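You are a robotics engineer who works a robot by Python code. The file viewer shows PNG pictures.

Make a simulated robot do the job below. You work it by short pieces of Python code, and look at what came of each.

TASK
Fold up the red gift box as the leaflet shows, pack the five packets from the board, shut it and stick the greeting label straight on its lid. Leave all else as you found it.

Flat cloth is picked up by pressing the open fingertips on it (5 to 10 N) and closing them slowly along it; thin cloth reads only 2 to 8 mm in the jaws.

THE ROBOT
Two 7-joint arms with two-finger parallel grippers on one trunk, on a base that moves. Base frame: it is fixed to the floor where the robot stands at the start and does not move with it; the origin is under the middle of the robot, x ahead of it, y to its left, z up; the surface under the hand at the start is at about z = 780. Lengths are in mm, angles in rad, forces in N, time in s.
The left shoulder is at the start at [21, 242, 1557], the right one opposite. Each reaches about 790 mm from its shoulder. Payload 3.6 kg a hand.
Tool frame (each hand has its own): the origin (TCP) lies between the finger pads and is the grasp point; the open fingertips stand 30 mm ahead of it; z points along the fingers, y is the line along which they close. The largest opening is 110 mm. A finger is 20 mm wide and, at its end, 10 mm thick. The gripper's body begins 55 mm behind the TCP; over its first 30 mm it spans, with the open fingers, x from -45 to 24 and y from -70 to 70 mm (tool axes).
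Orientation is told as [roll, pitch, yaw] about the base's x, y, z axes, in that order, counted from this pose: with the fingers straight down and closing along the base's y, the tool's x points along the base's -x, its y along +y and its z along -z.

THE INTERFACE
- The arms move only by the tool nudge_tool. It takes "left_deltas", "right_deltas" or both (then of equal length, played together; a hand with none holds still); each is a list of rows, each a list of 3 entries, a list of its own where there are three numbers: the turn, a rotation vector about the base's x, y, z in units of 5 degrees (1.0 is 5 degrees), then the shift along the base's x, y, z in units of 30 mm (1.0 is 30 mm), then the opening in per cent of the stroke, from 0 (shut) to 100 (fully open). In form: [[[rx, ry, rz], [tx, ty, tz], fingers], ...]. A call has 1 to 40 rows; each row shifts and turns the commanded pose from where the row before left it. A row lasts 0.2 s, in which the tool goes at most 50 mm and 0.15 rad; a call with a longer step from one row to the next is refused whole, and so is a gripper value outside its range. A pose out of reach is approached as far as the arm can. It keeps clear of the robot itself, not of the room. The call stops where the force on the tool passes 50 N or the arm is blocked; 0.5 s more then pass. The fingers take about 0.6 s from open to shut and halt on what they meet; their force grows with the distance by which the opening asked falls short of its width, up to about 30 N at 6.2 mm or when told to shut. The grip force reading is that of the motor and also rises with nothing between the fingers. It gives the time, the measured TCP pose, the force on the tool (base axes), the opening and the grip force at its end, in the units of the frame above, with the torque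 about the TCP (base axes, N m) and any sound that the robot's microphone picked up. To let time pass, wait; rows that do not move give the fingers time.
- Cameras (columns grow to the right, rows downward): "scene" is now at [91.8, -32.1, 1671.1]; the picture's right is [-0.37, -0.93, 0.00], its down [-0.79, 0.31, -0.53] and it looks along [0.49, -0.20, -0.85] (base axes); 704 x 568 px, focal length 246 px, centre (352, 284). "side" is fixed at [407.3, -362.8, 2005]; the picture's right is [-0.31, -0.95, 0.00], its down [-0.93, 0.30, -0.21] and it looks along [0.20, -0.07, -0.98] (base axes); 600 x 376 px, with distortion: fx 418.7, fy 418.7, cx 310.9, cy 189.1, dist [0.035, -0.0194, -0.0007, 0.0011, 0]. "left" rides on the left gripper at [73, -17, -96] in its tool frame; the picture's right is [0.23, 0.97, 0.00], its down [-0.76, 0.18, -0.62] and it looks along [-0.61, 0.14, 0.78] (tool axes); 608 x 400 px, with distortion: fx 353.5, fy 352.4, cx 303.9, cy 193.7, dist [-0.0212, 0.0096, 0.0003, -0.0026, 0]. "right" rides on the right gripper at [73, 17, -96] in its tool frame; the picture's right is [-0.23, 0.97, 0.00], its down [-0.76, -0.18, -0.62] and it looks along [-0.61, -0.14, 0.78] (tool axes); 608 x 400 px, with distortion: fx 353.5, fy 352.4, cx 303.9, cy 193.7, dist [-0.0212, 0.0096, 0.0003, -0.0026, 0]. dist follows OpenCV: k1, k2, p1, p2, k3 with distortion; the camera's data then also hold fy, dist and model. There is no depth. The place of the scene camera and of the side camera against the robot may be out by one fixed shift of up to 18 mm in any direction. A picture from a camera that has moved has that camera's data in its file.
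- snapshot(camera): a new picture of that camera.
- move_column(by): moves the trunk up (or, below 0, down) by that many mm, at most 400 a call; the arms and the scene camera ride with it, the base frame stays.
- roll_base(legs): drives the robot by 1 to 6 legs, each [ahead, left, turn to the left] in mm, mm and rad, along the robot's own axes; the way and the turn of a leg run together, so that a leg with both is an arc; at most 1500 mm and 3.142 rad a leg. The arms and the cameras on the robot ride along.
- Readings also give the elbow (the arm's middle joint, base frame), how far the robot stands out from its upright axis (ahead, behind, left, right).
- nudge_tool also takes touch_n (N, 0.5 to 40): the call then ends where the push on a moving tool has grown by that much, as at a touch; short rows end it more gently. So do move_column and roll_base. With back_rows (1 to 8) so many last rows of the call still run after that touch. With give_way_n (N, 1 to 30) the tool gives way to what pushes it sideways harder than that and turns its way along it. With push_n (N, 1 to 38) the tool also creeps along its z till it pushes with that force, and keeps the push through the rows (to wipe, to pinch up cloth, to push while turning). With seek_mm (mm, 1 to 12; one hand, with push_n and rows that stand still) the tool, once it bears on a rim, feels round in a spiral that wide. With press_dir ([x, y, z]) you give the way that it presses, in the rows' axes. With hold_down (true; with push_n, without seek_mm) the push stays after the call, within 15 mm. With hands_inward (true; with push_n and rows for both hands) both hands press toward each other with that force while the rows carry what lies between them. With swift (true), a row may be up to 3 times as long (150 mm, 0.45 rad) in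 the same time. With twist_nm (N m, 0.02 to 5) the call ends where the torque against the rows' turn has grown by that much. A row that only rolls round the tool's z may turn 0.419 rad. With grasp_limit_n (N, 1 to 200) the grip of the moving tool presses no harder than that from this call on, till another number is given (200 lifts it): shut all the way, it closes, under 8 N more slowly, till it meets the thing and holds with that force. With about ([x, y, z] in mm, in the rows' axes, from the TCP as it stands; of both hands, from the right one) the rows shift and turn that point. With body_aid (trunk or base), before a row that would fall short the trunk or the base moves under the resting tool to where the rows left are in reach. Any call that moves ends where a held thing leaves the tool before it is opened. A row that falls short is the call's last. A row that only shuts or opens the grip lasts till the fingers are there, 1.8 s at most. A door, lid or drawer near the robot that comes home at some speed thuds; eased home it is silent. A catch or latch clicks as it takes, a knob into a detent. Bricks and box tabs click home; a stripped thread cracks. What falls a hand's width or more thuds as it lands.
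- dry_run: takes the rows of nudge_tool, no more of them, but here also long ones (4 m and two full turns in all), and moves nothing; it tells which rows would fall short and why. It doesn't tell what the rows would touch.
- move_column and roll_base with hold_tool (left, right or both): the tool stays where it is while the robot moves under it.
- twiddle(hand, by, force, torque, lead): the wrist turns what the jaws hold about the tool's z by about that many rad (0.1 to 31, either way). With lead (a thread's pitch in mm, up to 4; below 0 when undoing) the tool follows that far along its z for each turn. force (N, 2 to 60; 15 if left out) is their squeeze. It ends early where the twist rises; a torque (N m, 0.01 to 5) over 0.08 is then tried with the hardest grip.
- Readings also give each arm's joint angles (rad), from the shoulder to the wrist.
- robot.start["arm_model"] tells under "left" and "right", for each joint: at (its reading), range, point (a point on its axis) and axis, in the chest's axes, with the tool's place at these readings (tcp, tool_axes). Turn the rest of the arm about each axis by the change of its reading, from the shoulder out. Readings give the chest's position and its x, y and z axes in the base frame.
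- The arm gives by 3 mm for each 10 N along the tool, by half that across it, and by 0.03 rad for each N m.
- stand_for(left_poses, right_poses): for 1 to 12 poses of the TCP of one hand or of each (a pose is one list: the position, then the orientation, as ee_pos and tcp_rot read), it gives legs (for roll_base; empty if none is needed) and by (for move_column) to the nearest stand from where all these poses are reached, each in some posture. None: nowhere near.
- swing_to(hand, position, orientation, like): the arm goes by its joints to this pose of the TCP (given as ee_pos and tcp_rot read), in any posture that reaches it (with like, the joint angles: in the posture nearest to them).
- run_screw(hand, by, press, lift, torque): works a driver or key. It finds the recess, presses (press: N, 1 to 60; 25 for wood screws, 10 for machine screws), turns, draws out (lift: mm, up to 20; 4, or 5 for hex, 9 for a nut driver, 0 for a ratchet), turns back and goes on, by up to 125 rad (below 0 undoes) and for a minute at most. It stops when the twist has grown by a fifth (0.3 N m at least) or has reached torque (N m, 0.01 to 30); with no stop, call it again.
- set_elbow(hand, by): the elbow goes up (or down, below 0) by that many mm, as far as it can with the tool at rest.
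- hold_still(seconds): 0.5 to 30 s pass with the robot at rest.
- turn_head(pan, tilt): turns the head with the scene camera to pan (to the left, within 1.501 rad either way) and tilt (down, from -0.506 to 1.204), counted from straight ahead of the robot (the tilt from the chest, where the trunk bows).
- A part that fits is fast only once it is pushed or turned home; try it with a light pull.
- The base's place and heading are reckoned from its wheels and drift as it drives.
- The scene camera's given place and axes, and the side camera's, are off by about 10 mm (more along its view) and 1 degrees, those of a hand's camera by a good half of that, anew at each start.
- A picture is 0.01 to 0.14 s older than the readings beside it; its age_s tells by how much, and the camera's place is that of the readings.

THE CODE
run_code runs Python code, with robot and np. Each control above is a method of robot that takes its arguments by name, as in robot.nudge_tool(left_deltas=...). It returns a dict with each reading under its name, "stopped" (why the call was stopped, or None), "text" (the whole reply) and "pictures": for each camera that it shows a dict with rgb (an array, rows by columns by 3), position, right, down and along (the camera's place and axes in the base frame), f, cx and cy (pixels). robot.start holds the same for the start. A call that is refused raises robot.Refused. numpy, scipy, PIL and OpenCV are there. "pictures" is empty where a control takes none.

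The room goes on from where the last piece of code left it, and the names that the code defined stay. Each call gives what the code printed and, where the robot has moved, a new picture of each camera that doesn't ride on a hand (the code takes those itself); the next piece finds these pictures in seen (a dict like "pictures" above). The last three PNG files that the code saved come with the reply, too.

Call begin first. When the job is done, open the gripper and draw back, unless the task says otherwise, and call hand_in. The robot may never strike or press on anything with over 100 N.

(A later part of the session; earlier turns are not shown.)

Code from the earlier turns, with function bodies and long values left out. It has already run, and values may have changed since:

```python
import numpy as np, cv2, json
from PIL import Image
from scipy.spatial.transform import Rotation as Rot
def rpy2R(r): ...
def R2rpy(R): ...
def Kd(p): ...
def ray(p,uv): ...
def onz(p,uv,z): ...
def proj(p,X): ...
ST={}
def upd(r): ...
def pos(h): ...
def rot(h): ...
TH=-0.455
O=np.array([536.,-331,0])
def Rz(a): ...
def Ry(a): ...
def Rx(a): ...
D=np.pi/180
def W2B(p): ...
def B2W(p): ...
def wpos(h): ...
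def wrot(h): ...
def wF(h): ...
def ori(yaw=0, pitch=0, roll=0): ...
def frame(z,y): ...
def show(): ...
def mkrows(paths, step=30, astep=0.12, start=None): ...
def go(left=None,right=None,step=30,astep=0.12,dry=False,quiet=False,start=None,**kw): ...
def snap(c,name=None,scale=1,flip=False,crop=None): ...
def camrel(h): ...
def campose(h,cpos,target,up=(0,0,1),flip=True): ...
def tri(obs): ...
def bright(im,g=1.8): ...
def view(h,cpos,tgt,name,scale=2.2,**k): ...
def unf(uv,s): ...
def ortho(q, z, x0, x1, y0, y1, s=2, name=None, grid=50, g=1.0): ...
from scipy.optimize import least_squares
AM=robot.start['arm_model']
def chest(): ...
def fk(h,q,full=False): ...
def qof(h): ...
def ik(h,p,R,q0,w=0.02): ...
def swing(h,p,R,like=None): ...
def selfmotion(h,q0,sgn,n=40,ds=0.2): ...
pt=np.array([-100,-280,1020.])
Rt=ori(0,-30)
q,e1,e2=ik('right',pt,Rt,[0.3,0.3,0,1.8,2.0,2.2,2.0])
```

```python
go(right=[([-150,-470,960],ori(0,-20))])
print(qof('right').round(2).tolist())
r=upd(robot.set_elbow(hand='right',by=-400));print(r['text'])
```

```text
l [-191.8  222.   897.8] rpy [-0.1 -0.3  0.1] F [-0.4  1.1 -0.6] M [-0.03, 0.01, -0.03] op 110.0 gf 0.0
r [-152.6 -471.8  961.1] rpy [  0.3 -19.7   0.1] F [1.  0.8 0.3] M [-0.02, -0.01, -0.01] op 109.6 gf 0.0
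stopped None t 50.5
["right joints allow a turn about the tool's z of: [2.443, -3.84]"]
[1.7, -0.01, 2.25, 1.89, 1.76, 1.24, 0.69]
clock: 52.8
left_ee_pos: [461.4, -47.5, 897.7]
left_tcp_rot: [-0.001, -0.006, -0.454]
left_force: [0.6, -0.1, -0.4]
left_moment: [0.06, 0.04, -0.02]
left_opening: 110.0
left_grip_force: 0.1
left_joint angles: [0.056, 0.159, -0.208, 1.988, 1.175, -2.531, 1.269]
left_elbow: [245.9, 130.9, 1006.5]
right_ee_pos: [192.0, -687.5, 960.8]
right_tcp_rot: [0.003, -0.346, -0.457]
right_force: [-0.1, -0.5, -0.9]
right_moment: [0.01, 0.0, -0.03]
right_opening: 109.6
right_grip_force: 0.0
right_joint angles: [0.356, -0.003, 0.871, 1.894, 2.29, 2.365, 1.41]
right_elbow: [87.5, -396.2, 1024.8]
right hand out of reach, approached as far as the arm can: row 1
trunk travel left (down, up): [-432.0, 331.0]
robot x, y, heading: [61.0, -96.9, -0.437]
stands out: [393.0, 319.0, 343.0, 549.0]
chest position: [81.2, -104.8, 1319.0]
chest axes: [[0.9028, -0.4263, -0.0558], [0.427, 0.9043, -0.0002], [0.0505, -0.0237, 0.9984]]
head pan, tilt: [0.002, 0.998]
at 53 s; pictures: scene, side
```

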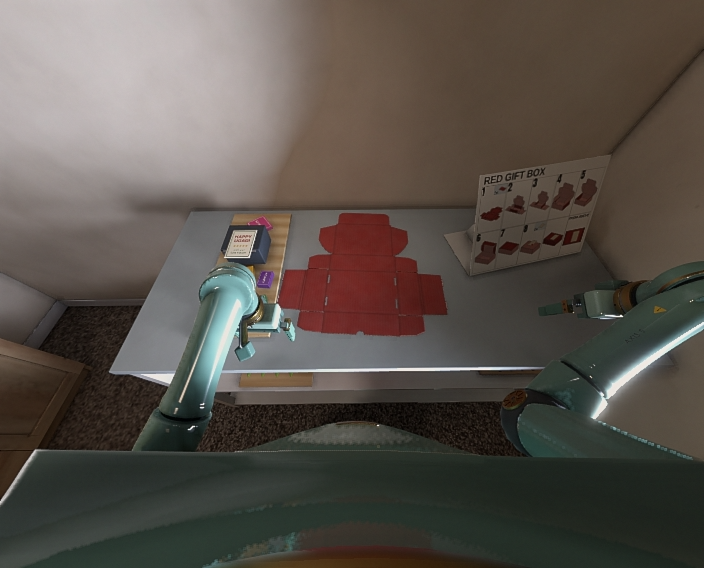

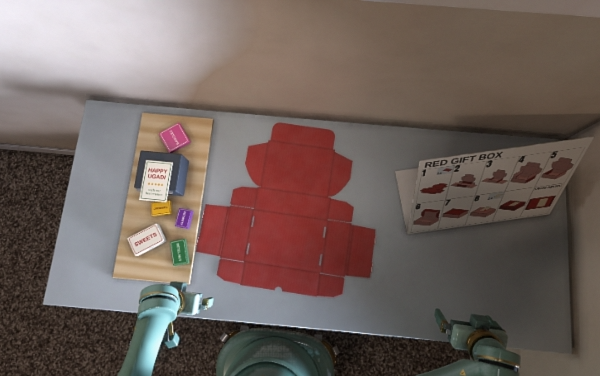

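```python
def elb(): 
    for h in('left','right'): print(h,qof(h).round(2).tolist(),B2W(ST[h+'_elbow']))
go(right=[([-120,-100,960],ori(0,-15))],quiet=True);elb()
go(left=[([-190,330,960],ori(0,-10))],quiet=True)
VR=[]
def cal(h,cpos,tgt,up,L):
    p,R=campose(h,np.array(cpos,float),tgt,up=up)
    r=go(**{h:[(p,R)]},quiet=True)
    upd(robot.hold_still(seconds=0.5))
    q=robot.snapshot(camera=h)['pictures'][h];q['tp']=pos(h);q['tR']=rot(h);L.append(q)
    print(wpos(h),R2rpy(wrot(h))/D,qof(h).round(2).tolist(),r['stopped'])
cal('right',[-200,-30,1080],[60,-20,780],(0,0,1),VR)
cal('right',[-120,-260,1040],[50,20,780],(0,0,1),VR)
cal('right',[0,-280,1050],[0,30,780],(0,0,1),VR)
cal('right',[-200,-150,960],[60,-110,780],(0,0,1),VR)
cal('right',[-200,60,1020],[60,-70,780],(0,0,1),VR)
cal('right',[-20,-30,1080],[260,-20,780],(0,0,1),VR)
def sheet(L,name,cols=3,flip=True):
    ims=[q['rgb'][::-1,::-1] if flip else q['rgb'] for q in L]
    while len(ims)%cols: ims.append(ims[0]*0)
    Image.fromarray(np.vstack([np.hstack(ims[i:i+cols]) for i in range(0,len(ims),cols)])).save(name+'.png')
sheet(VR,'a')
```

```text
left [0.06, 0.16, -0.21, 1.99, 1.18, -2.53, 1.27] [-463.6  287.4 1006.5]
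right [0.22, -0.09, -0.38, 1.94, 2.1, 2.4, 2.58] [-409.4 -198.2 1014. ]
[-120.5  -27.6  988.1] [-0.5 -2.3 15.1] [0.58, 0.01, -0.72, 1.72, 2.2, 2.87, 2.42] None
[ -65.8 -179.1  962.8] [ -3.2 -12.8  72.4] [0.42, 0.18, -0.23, 1.75, 2.67, 2.4, 1.34] None
[  -0.5 -189.9  969.5] [ -2.  -10.1 103.3] [0.69, 0.1, -0.16, 1.31, 2.58, 2.43, 0.62] None
[ -66.4 -152.7  917.8] [ -4.5 -13.9  49.5] [0.29, -0.15, -0.03, 1.7, 2.39, 2.12, 1.62] None
[-110.2   -6.7  936.3] [ -3.1 -12.3  -4.1] [0.4, -0.15, -0.65, 1.61, 2.17, 2.35, 2.99] None
[ 58.3 -29.5 994.6] [-1.1 -4.2 15. ] [1.03, -0.28, -0.27, 0.7, 2.53, 2.0, 2.62] None
at 72 s; pictures: scene, side, a.png
```

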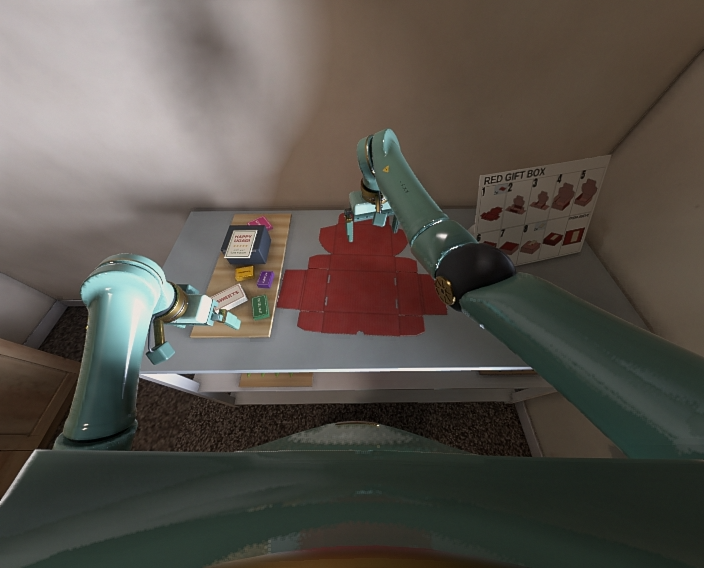

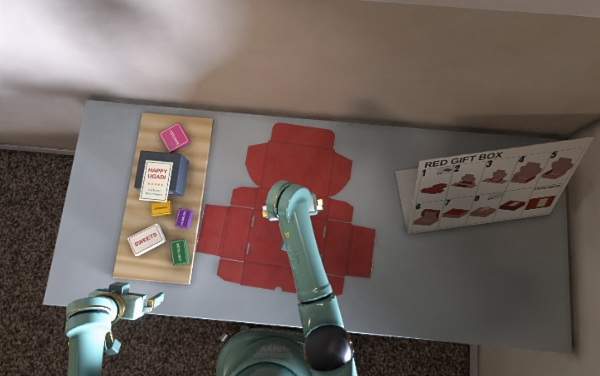

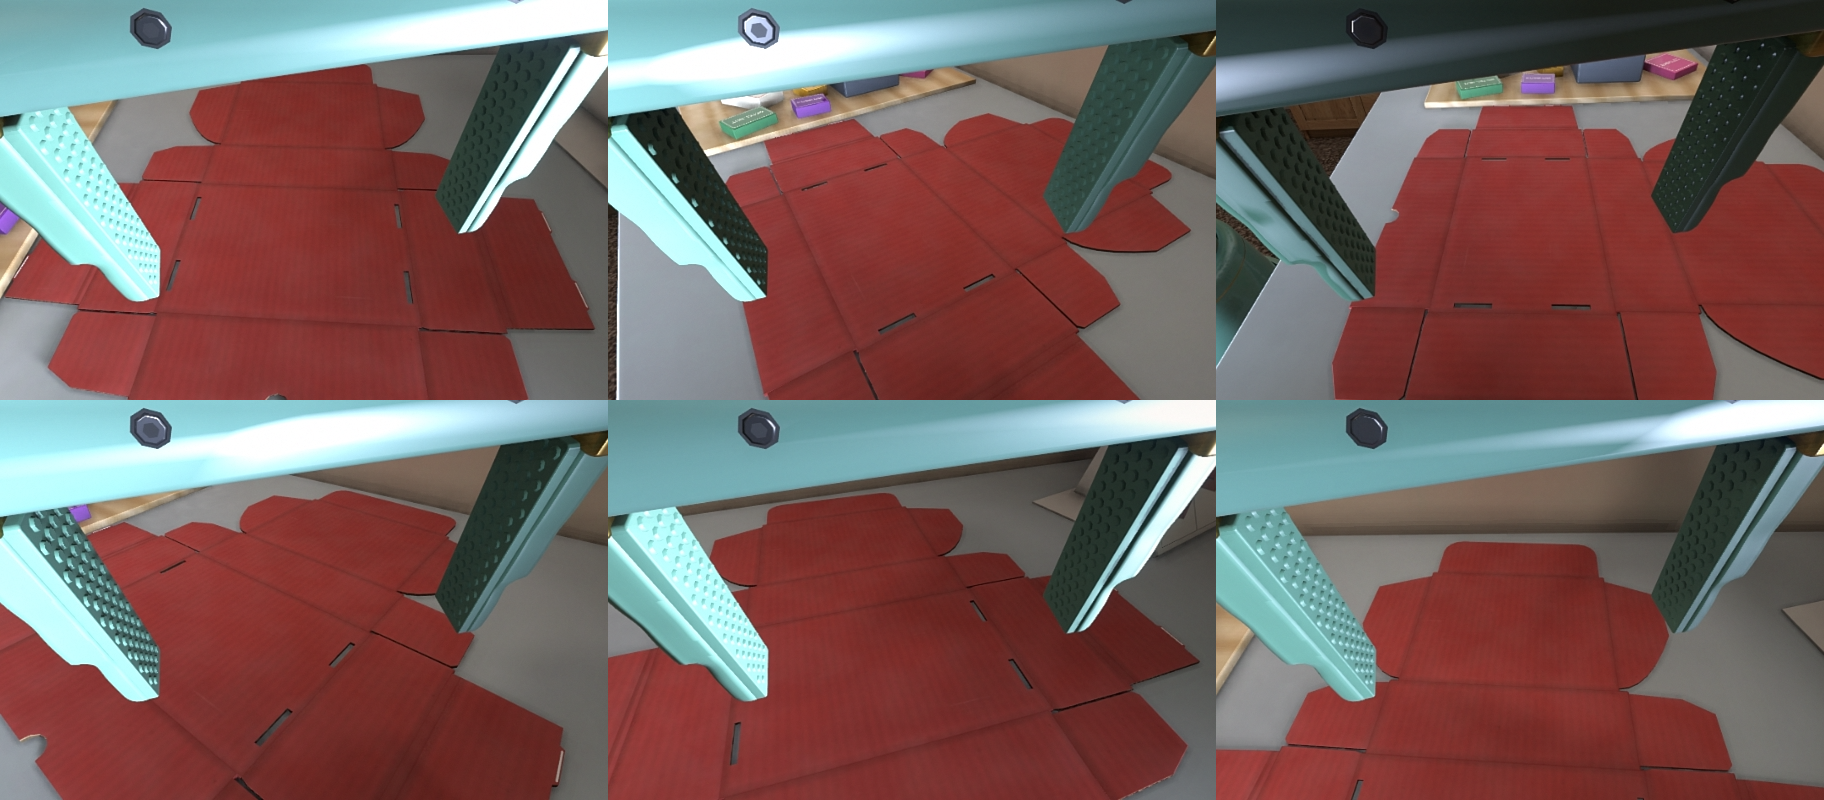

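```python
go(right=[([-130,-280,950],ori(10,-15))],quiet=True)
VL=[]
cal('left',[-200,30,1060],[70,10,780],(0,0,1),VL)
cal('left',[-120,240,1040],[50,-20,780],(0,0,1),VL)
cal('left',[0,260,1050],[0,-30,780],(0,0,1),VL)
cal('left',[-200,140,960],[60,100,780],(0,0,1),VL)
cal('left',[-200,-30,1020],[60,70,780],(0,0,1),VL)
cal('left',[-220,340,1050],[60,360,780],(0,0,1),VL)
sheet(VL,'a')
```

```text
[-117.3   19.4  970.2] [  1.3  -5.6 -17.4] [0.67, 0.06, -0.9, 1.66, 1.42, -2.45, 1.62] None
[-69.1 163.5 959. ] [  2.8 -11.2 -70.4] [0.62, 0.43, -0.68, 1.7, 1.44, -2.06, 0.18] None
[ -1.6 171.2 965.8] [   2.2   -8.3 -103.6] [0.85, 0.31, -0.71, 1.27, 1.52, -2.07, -0.56] None
[-99.7 125.9 886.5] [  3.8 -16.6 -23. ] [0.34, 0.26, -0.66, 1.74, 0.84, -1.86, 0.88] None
[-116.9    0.3  940.4] [  2.8 -10.6   7.6] [0.51, -0.11, -0.8, 1.56, 0.98, -2.39, 1.83] None
[-130.9  345.5  964.2] [ 1.7 -7.2 -9.1] [0.23, 0.63, -0.18, 1.94, 1.48, -2.29, 1.03] None
at 93 s; pictures: scene, side, a.png
```

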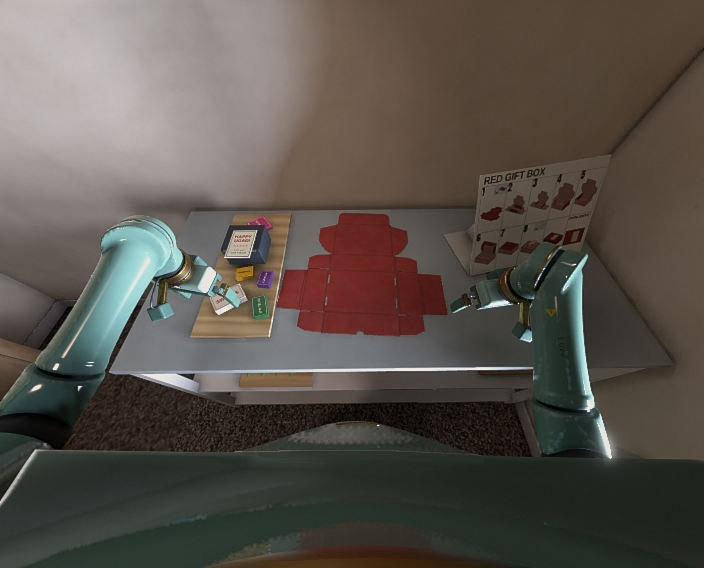

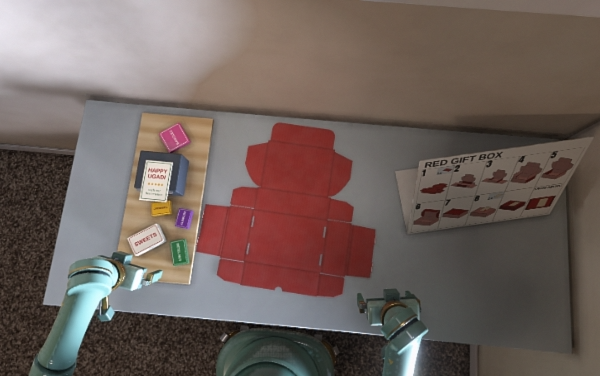

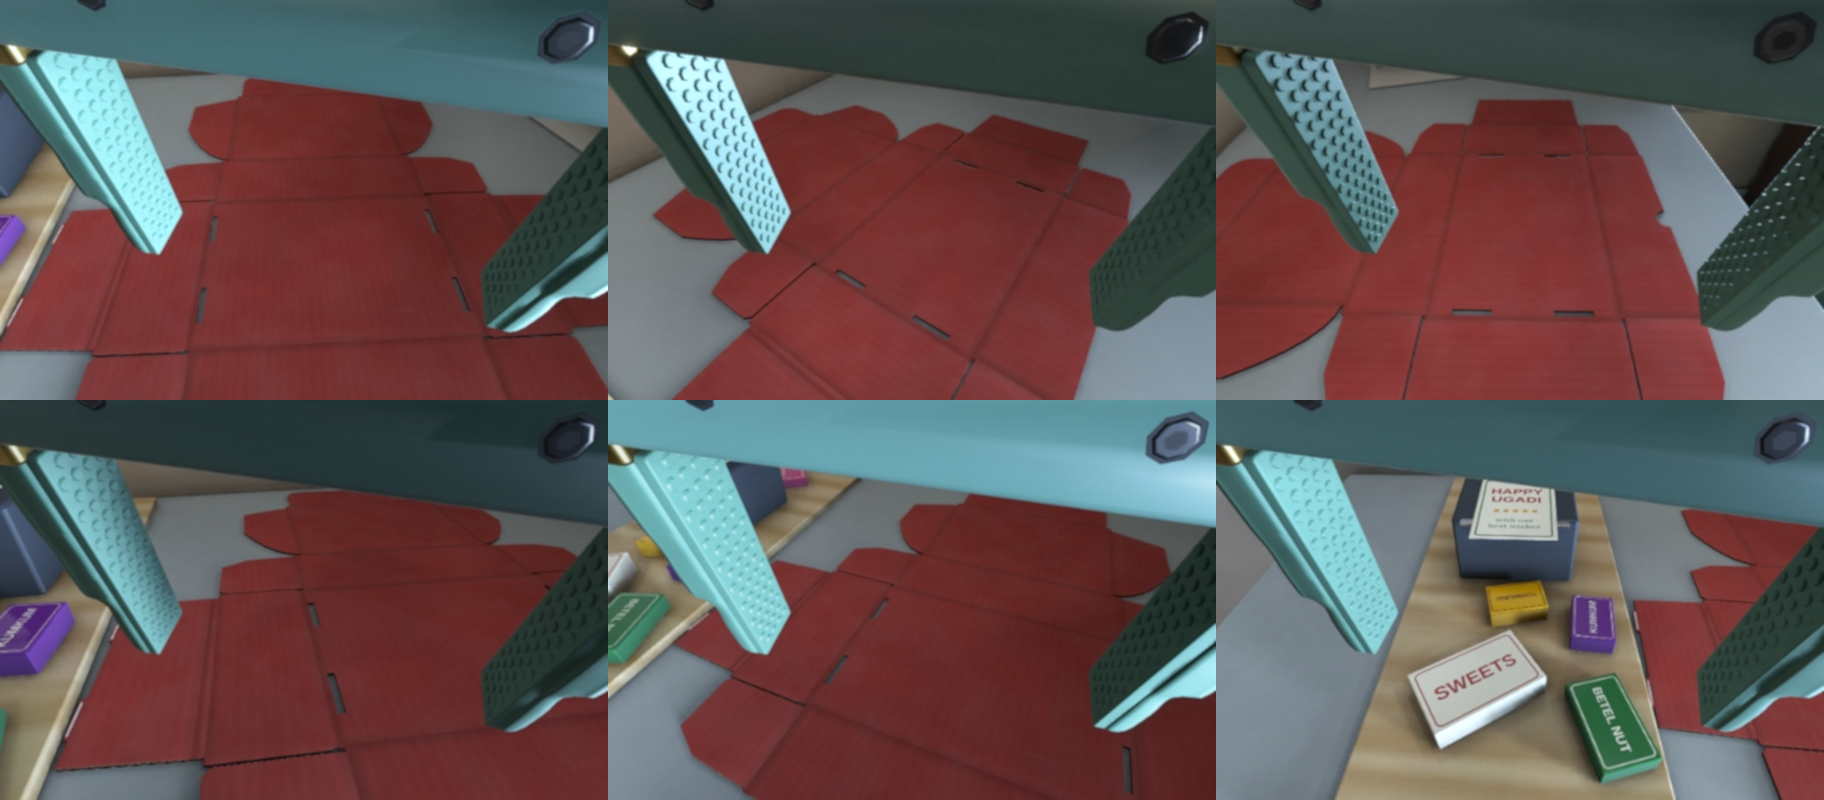

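```python
def redness(im):
    f=im.astype(float)+4;return (f[...,0]-(f[...,1]+f[...,2])/2)/f.sum(2)
SL=np.array([[51,97,783],[-33,99,783],[47,-124,783],[-37,-122,783]],float)
obs=[]
for h,L in(('right',VR),('left',VL)):
    for i,q in enumerate(L):
        rd=redness(q['rgb']);m=(rd<0.24).astype(np.uint8)
        n,lab,stt,cen=cv2.connectedComponentsWithStats(m)
        for k,s in enumerate(SL):
            uv=proj(q,W2B(s))[0]
            c=[(np.linalg.norm(cen[j]-uv),j) for j in range(1,n) if 25<stt[j,4]<600 and max(stt[j,2:4])<55]
            if not c: continue
            d,j=min(c)
            x,y,w,hh=stt[j,:4]
            if d<18 and x>1 and y>1 and x+w<606 and y+hh<398:
                obs.append((h,q,k,cen[j]));print(h,i,k,cen[j],cen[j]-uv,stt[j,4])
def corr(q,x):
    # x: 3 shift (cam axes, mm), 3 rot (cam axes, rad)
    Rc=np.array([q['right'],q['down'],q['along']]).T
    R2=Rc@Rot.from_rotvec(x[3:6]).as_matrix()
    o=dict(q);o['position']=q['position']+Rc@x[:3];o['right'],o['down'],o['along']=R2.T
    return o
def res(x):
    c={'right':x[:6],'left':x[6:12]};P=x[12:].reshape(-1,3);r=[]
    for h,q,k,uv in obs: r+=list(proj(corr(q,c[h]),W2B(P[k]))[0]-uv)
    r+=list(x[0:3]/4)+list(x[6:9]/4)+list(x[3:6]/.012)+list(x[9:12]/.012)+list((P[:,2]-783.5)/1)
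    return np.array(r)
s=least_squares(res,np.r_[np.zeros(12),SL.ravel()],x_scale=np.r_[[1,1,1,.003,.003,.003]*2,np.ones(12)],loss='soft_l1')
print(s.x[:12].round(4).tolist());print(s.x[12:].reshape(-1,3));print(s.fun[:len(obs)*2].reshape(-1,2).T)
```

```text
right 0 0 [411.9 190.7] [ 1.1 -0.6] 123
right 0 1 [434.5 123.3] [ 1.4 -1.5] 206
right 0 2 [209.4 182.8] [-0.8 -0.1] 120
right 0 3 [199.2 111.5] [-0.7 -1.9] 226
right 1 1 [396.1 214.6] [-1.5  7.3] 50
right 1 2 [236.2 115.7] [8.5 6.6] 139
right 1 3 [318.8  75.4] [9.5 7.8] 277
right 2 0 [265.8 239.5] [3.5 7.8] 43
right 2 1 [328.3 240.2] [1.5 7.8] 75
right 2 2 [251.8  91.3] [ 7.8 12.8] 167
right 2 3 [350.4  93.6] [ 5.9 12.9] 248
right 3 0 [440.7 229.8] [14.3  1.9] 26
right 3 2 [265.5 143.3] [11.   2.9] 164
right 3 3 [334.6  70.8] [15.9  1.5] 383
right 4 1 [479.9  55.8] [ 2.4 -5.6] 372
right 4 2 [237.3 187.7] [-4.2 -0.8] 89
right 4 3 [194.7 124.2] [-6.1 -3.7] 192
left 0 0 [394.  169.6] [ 4.4 -7.5] 195
left 0 1 [406.1  94.3] [  5.2 -11.9] 333
left 0 2 [176.1 177.8] [-5.4 -8.1] 148
left 0 3 [146.4 104.1] [ -8.2 -14.1] 294
left 1 0 [364.6 119.1] [-8.8 -9.4] 236
left 1 1 [285.3  71.5] [-12.6 -12.5] 352
left 1 2 [249.3 234.1] [-10.3  -2.4] 52
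left 2 0 [350.9  86.6] [-14.3  -8.8] 306
left 2 2 [332.3 243.1] [-9.6 -0.8] 73
left 2 3 [259.9 242.9] [-18.   -0.6] 68
left 3 0 [293.4 183.3] [-5. -8.] 194
left 4 0 [335.7 190.3] [ 3.9 -5.3] 158
left 4 1 [379.2 129.9] [ 6.2 -8.9] 287
[-2.016, -2.31, 7.9607, 0.013, 0.0189, 0.0063, 2.9956, 0.8937, 17.6553, 0.0043, 0.0032, -0.0038]
[[  39.7   99.3  783.3]
 [ -40.6  100.8  783.7]
 [  36.3 -115.9  783.3]
 [ -46.1 -114.1  783.8]]
[[ 0.4 -0.1 -0.2 -0.   4.5 -0.   0.7 -0.2 -0.1 -0.1  0.2 -7.1 -1.3 -1.3  0.   0.7  1.  -0.6 -0.5 -0.4 -0.1  0.3  0.5  0.1 -0.1 -0.7  5.4  0.2  0.3 -0.1]
 [-1.2 -0.  -0.4 -1.  -2.   0.2 -0.5  0.8  0.2  0.8  0.7  1.   0.1  0.   0.1 -0.1 -0.1 -0.9 -0.3 -0.3  0.  -0.7 -0.1 -0.5  1.1  0.3  0.3  0.3 -0.1  0.8]]
at 93 s; pictures: none, as the robot has not moved
```

```python
e=np.linalg.norm(s.fun[:len(obs)*2].reshape(-1,2),axis=1)
obs=[o for o,a in zip(obs,e) if a<2]
s=least_squares(res,s.x,x_scale=np.r_[[1,1,1,.003,.003,.003]*2,np.ones(12)])
print(s.x[:12].round(4).tolist());print(s.x[12:].reshape(-1,3));print(s.fun[:len(obs)*2].reshape(-1,2).T)
CC={'right':s.x[:6],'left':s.x[6:12]}
for h,q,nm in(('right',VR[3],'a'),('left',VL[3],'b')):
    im=cv2.resize(q['rgb'][:300],None,fx=3,fy=3,interpolation=cv2.INTER_CUBIC)
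    for qq,col in((q,(255,255,0)),(corr(q,CC[h]),(255,0,255))):
        for sy in(-1,1):
            P=[q['tp']+q['tR']@np.array(v) for v in[(-10,55*sy,-20),(-10,55*sy,30),(10,55*sy,30),(10,55*sy,-20),(10,55*sy,30),(10,65*sy,30)]]
            cv2.polylines(im,[np.int32(proj(qq,P)*3+1)],False,col,1)
    Image.fromarray(im).save(nm+'.png')
```

```text
[-2.605, -2.4031, 5.359, 0.0119, 0.0199, 0.0066, 4.089, 1.646, 14.2703, 0.0051, 0.0003, -0.0027]
[[  40.5   99.9  783.3]
 [ -41.1  101.7  783.7]
 [  36.3 -116.8  783.5]
 [ -46.5 -114.9  783.9]]
[[ 0.1  0.2 -0.2  0.   0.1  0.9 -0.5  0.2  0.4  0.7 -1.5 -1.7 -0.   0.6  1.  -1.  -0.8  0.   0.3  0.5  0.2  0.4 -0.  -0.7  0.8  0.1  0. ]
 [-0.9 -0.2 -0.4 -1.   0.1 -0.6  0.5  0.1  0.7  0.6  0.1  0.2  0.3  0.1  0.2 -0.6 -0.6 -0.2  0.4 -0.5 -0.5 -0.6  1.1  0.1  0.4  0.1  0.7]]
at 93 s; pictures: a.png, b.png
```

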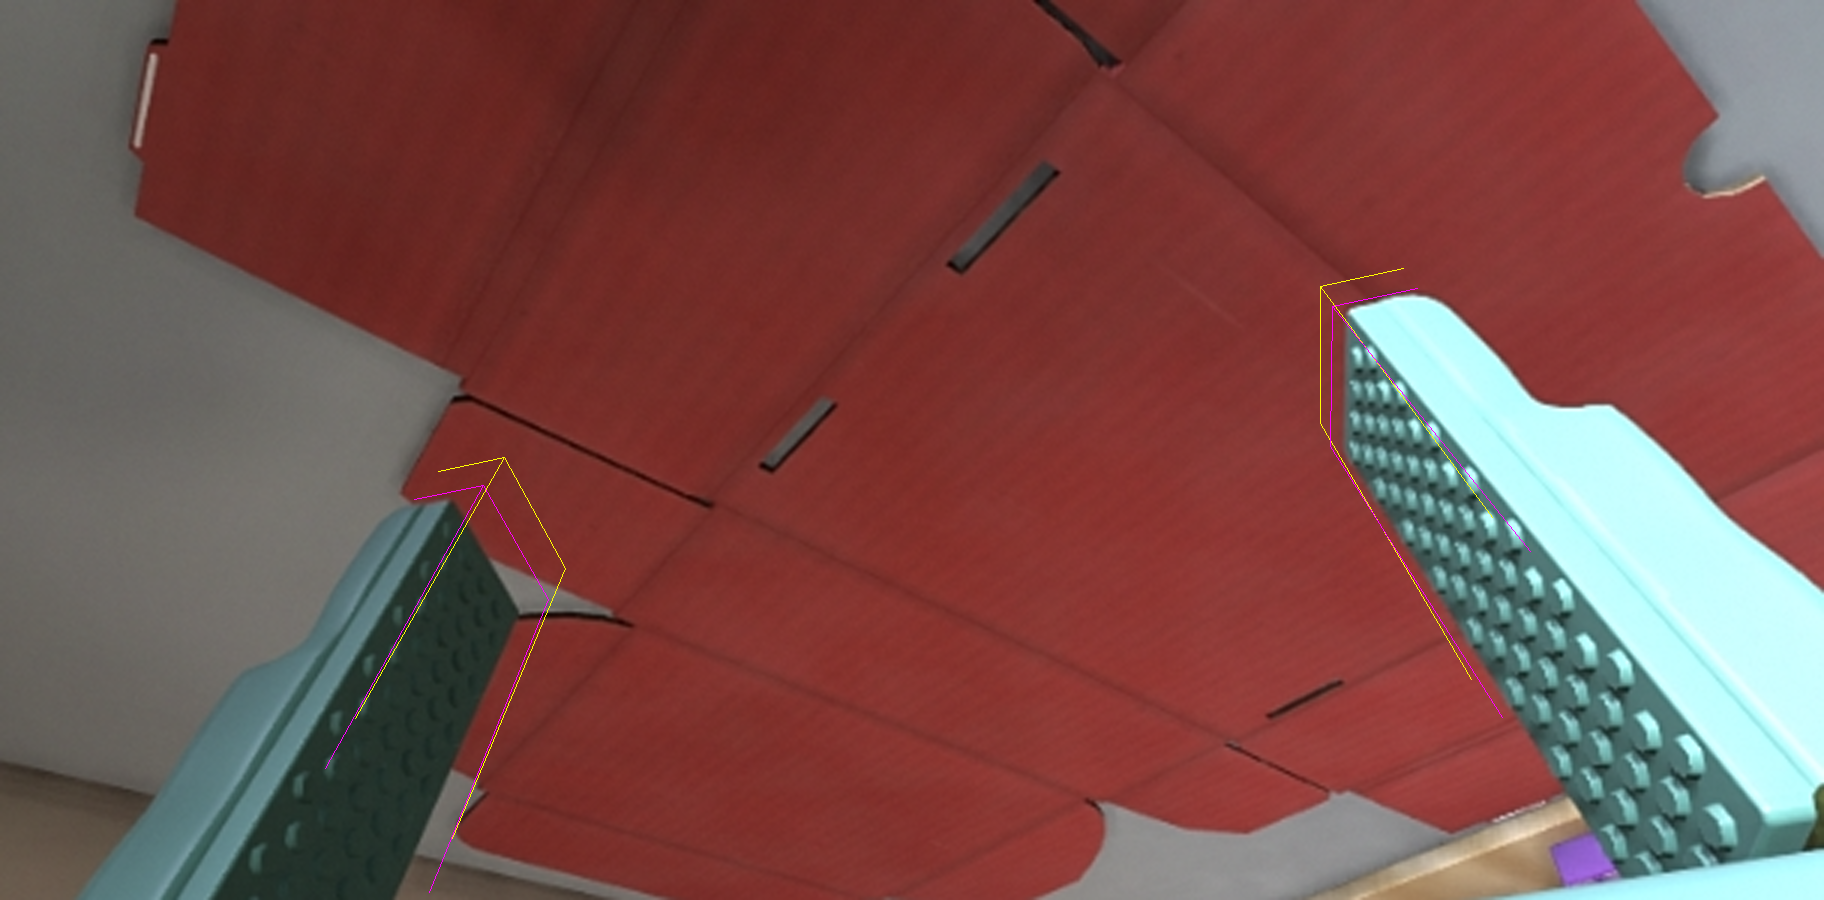

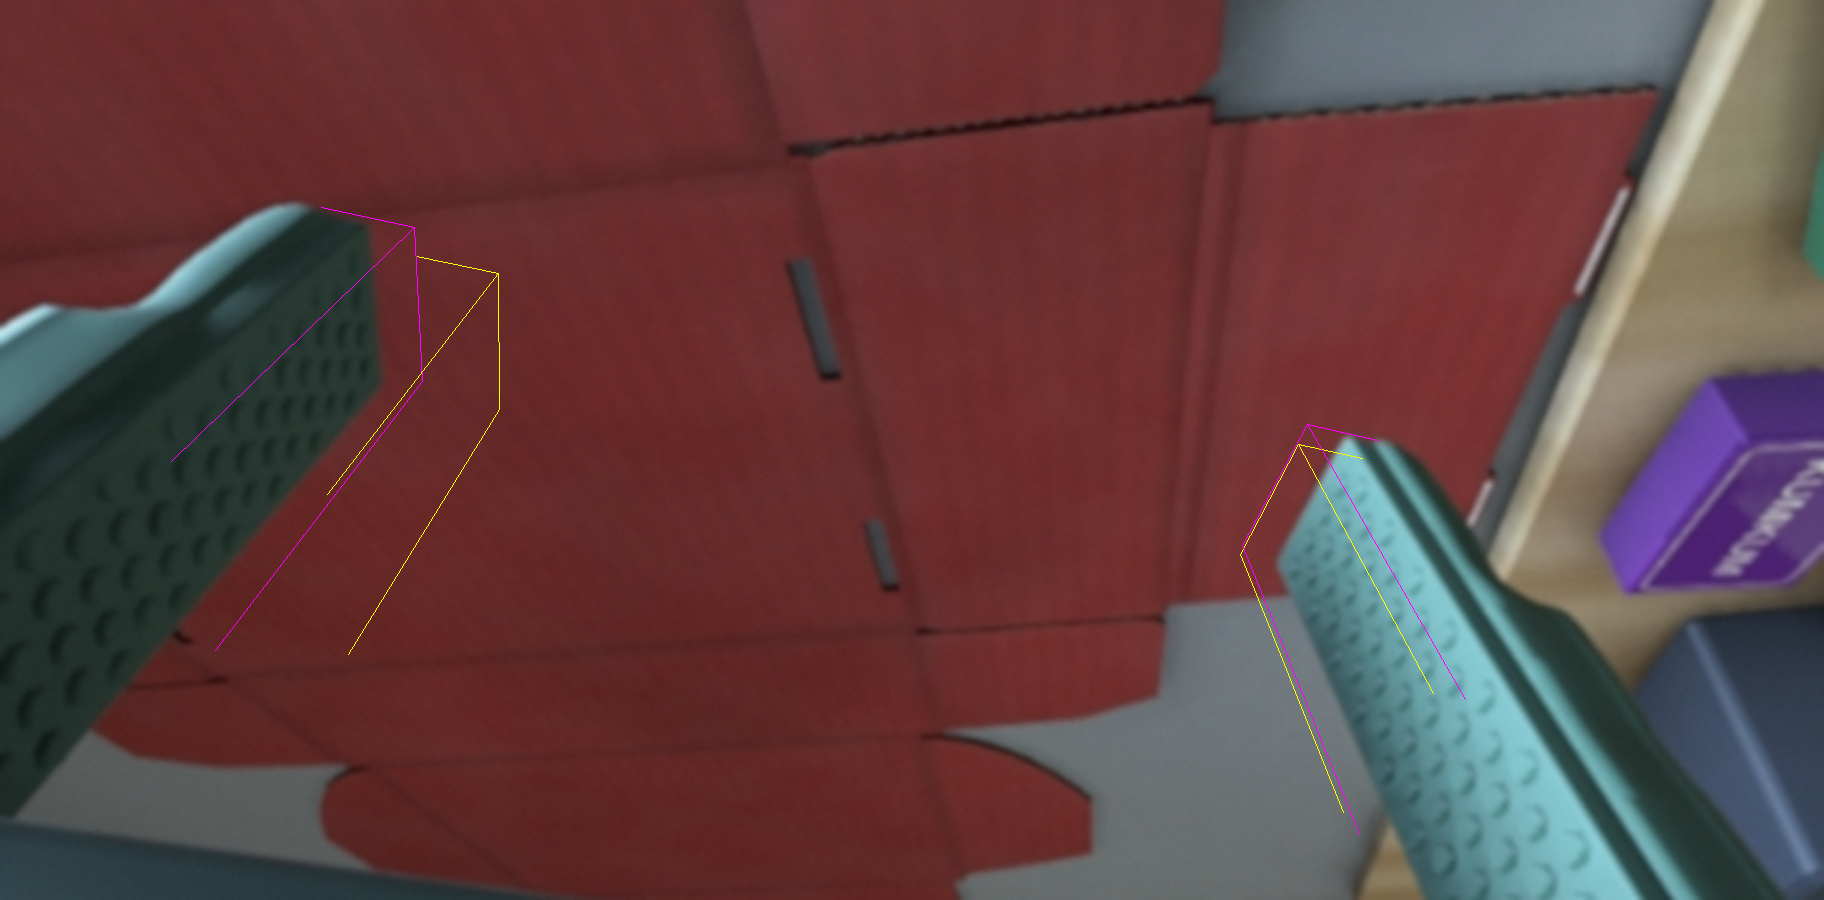

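```python
FO=[('right',VR[3],1,-1,(451,501)),('right',VR[3],-1,-1,(520,613)),('right',VR[3],1,1,(1346,312)),('right',VR[3],-1,1,(1347,455)),
('left',VL[3],1,-1,(368,225)),('left',VL[3],-1,-1,(381,385)),('left',VL[3],1,1,(1346,437)),('left',VL[3],-1,1,(1277,563))]
def res2(x):
    c={'right':x[:6],'left':x[6:12]};P=x[12:24].reshape(-1,3);g=x[24:];r=[]
    for h,q,k,uv in obs: r+=list(proj(corr(q,c[h]),W2B(P[k]))[0]-uv)
    for h,q,sx,sy,uv in FO: r+=list(proj(corr(q,c[h]),q['tp']+q['tR']@np.array([sx*g[0],sy*g[1],g[2]]))[0]-(np.array(uv)-1)/3)
    r+=list(x[0:3]/12)+list(x[6:9]/12)+list(x[3:6]/.02)+list(x[9:12]/.02)+list((P[:,2]-783.5)/1)+list((g-[10,55.5,30])/1.5)
    return np.array(r)
s2=least_squares(res2,np.r_[s.x,10,55,30],x_scale=np.r_[[1,1,1,.003,.003,.003]*2,np.ones(15)])
print(s2.x[:12].round(4).tolist());print(s2.x[12:].reshape(-1,3));print(s2.fun[:len(obs)*2+16].reshape(-1,2).T)
CC={'right':s2.x[:6],'left':s2.x[6:12]}
P=s2.x[12:24].reshape(-1,3);cen=P.mean(0);d=(P[0]+P[1]-P[2]-P[3]);print(cen,np.arctan2(-d[0],d[1])/D)
```

```text
[-0.4029, -3.9098, 9.5055, 0.0094, 0.0143, 0.0062, 3.6773, -0.234, 21.8771, 0.003, -0.0004, -0.0015]
[[  39.7   98.4  783. ]
 [ -40.2   99.9  783.5]
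 [  35.8 -115.5  782.9]
 [ -45.9 -113.5  783.3]
 [   9.7   56.    28.5]]
[[ 0.3 -0.3  0.   0.2  0.3  0.6  0.   0.1 -0.1 -0.  -1.1 -1.4 -0.3  0.7  1.   0.1  0.2 -0.9 -1.   0.8  0.1  0.3  0.7  0.  -0.7  0.5  0.3 -0.1 -0.4  1.1 -0.4
   0.3  0.3 -0.2 -0.6]
 [-1.2  0.1 -0.7 -0.9  0.2 -0.3  0.3 -0.1  1.   1.   0.1  0.4  0.5 -0.4 -0.2 -0.9 -0.9 -0.1 -0.1 -0.6 -0.1 -0.1  1.1  0.7  1.   0.   0.4 -0.1  0.4 -0.  -0.5
  -0.2  0.2  0.1 -0.3]]
[ -2.7  -7.7 783.2] -1.2810715506294434
at 93 s; pictures: none, as the robot has not moved
```

```python
def shiftW(dx,dy,dth_deg):
    global O,TH
    O=W2B([dx,dy,0]);TH=TH+dth_deg*D
shiftW(cen[0],cen[1],-1.28)
def cq(h):
    q=robot.snapshot(camera=h)['pictures'][h]
    if h in CC: q=corr(q,CC[h])
    return q
VRc=[corr(q,CC['right']) for q in VR];VLc=[corr(q,CC['left']) for q in VL]
ortho(VRc[0],783.5,-180,180,-290,290,3,'a');ortho(VRc[5],783.5,60,380,-220,220,3,'b');ortho(VLc[0],783.5,-180,180,-290,290,3,'c');
```

```text
at 93 s; pictures: a.png, b.png, c.png
```

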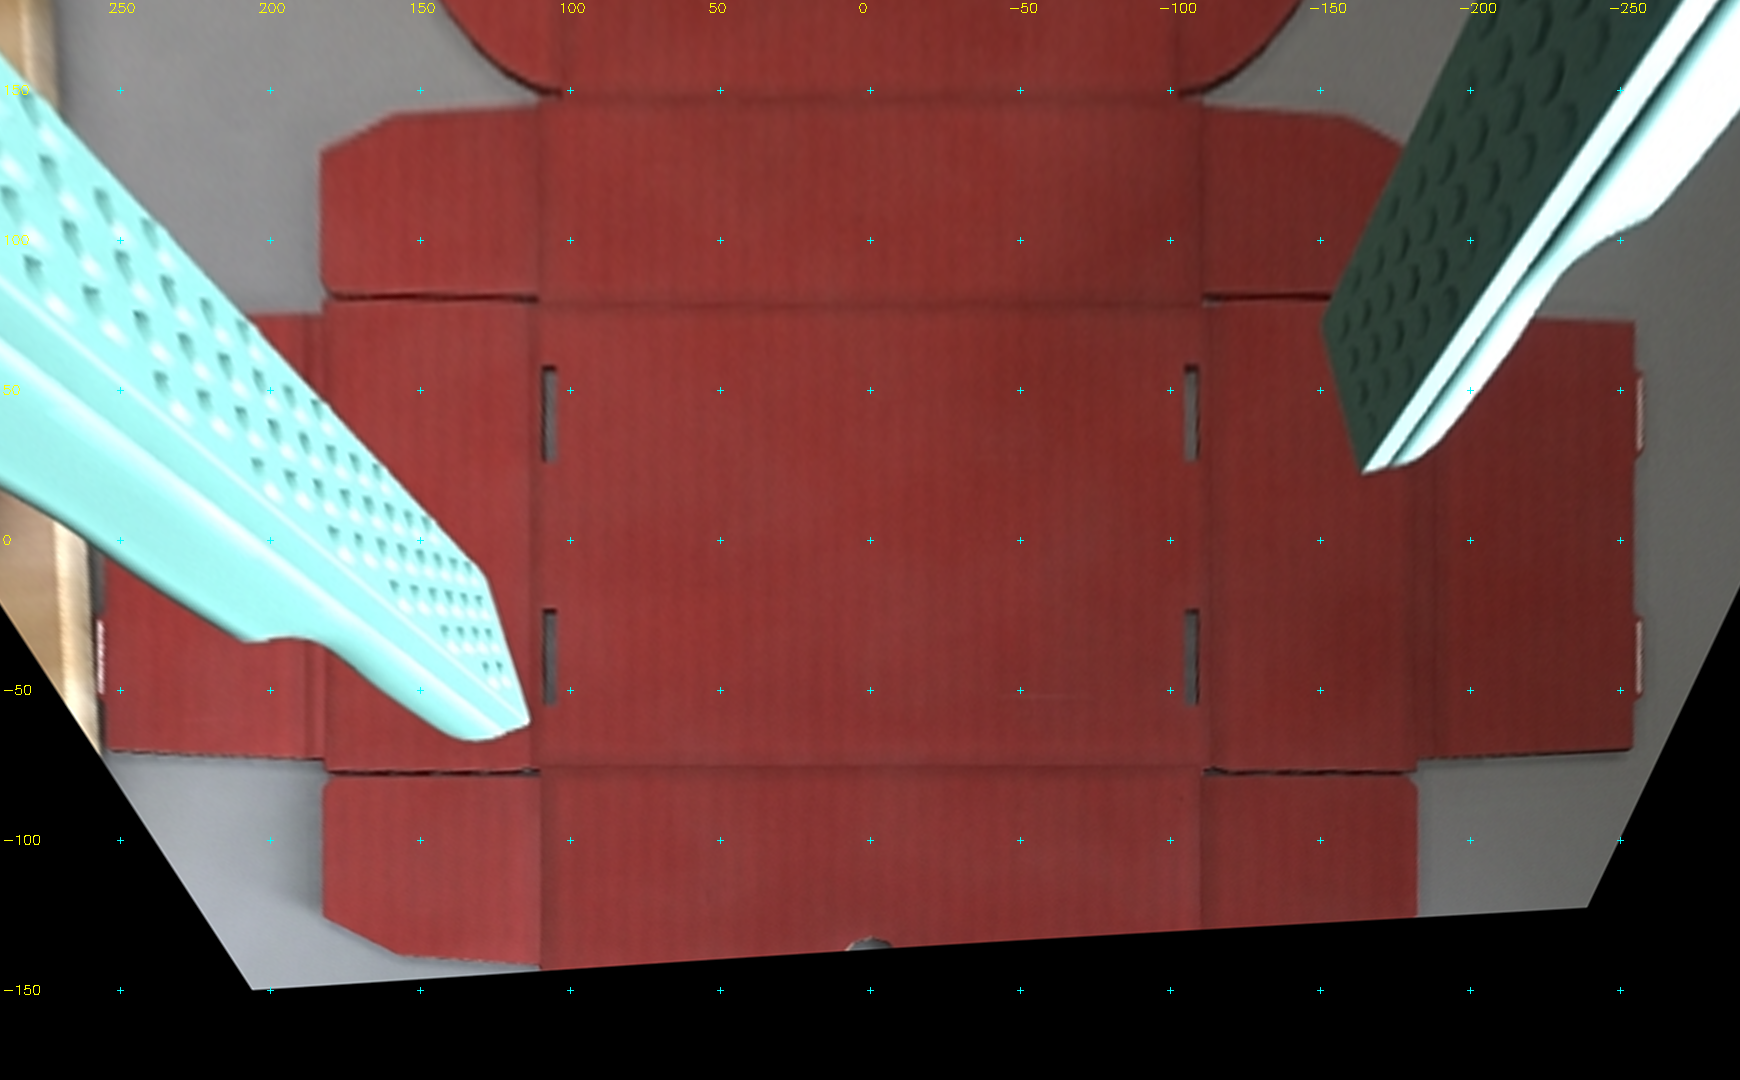

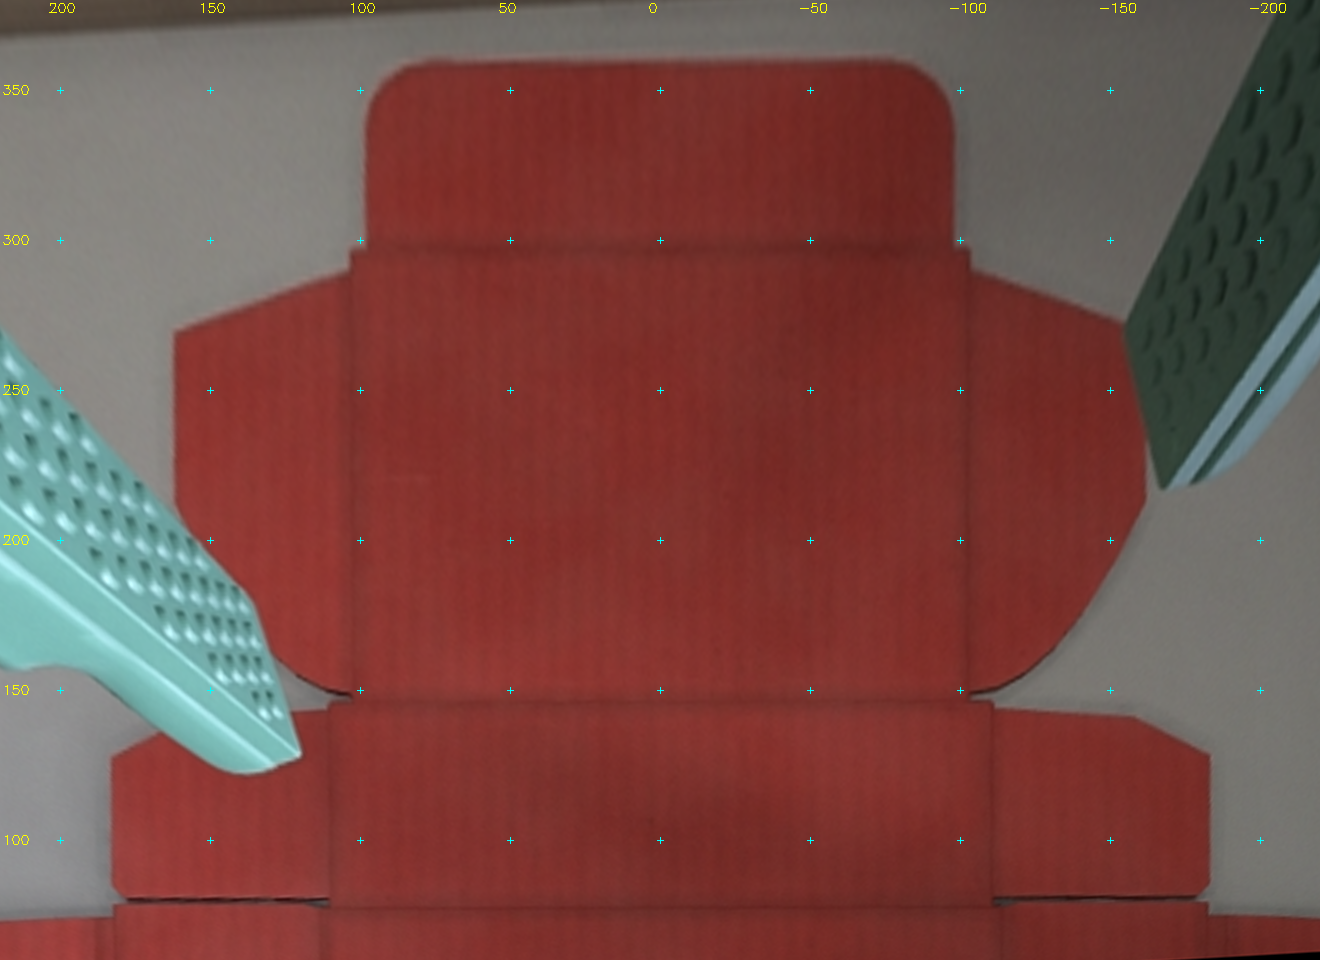

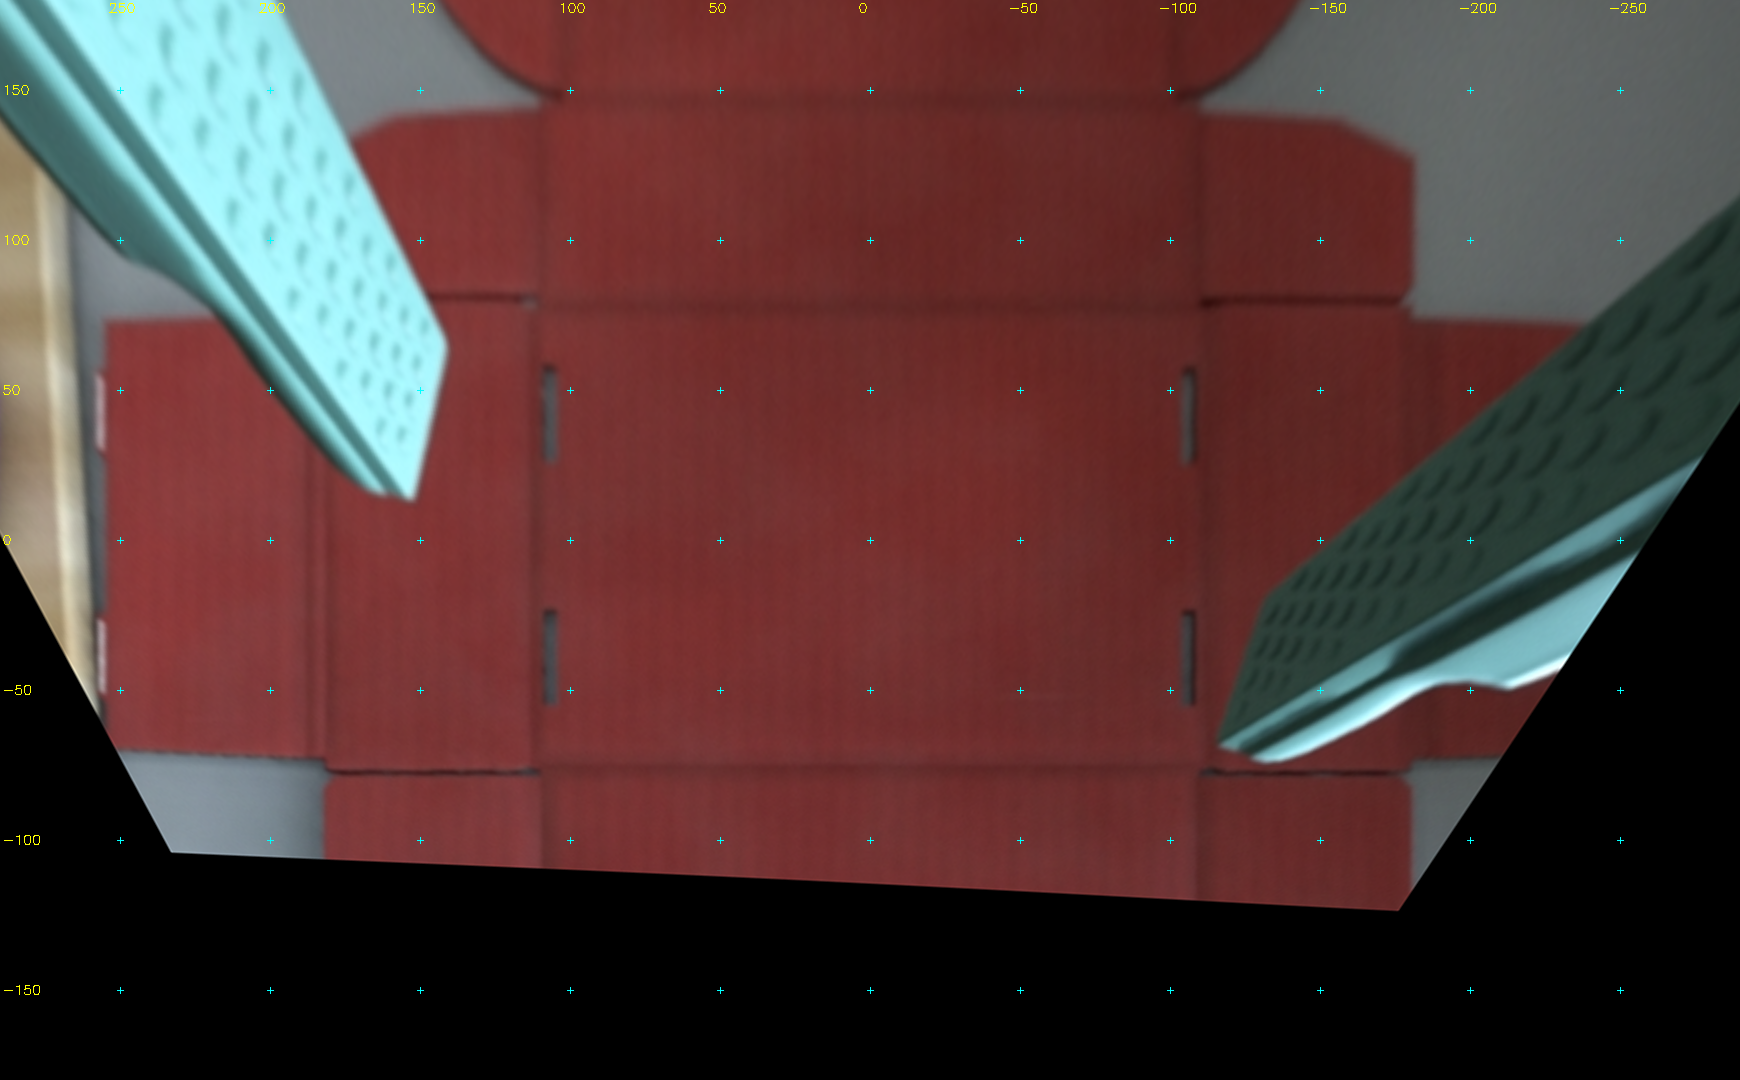

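```python
shiftW(1.3,0,0)
a=ortho(VRc[2],780.5,-300,100,-200,450,1.5);b=ortho(VLc[2],780.5,-300,100,-450,200,1.5)
Image.fromarray(np.hstack([a,b])).save('a.png')
sd=seen['side']
ortho(sd,783,-300,400,-500,600,1.4,'b');
print(B2W(ST['chest position']),ST['robot x, y, heading'],TH)
```

```text
[-505.9   -0.8 1318.7] [61.0, -96.9, -0.437] -0.47734021442552743
at 93 s; pictures: a.png, b.png
```

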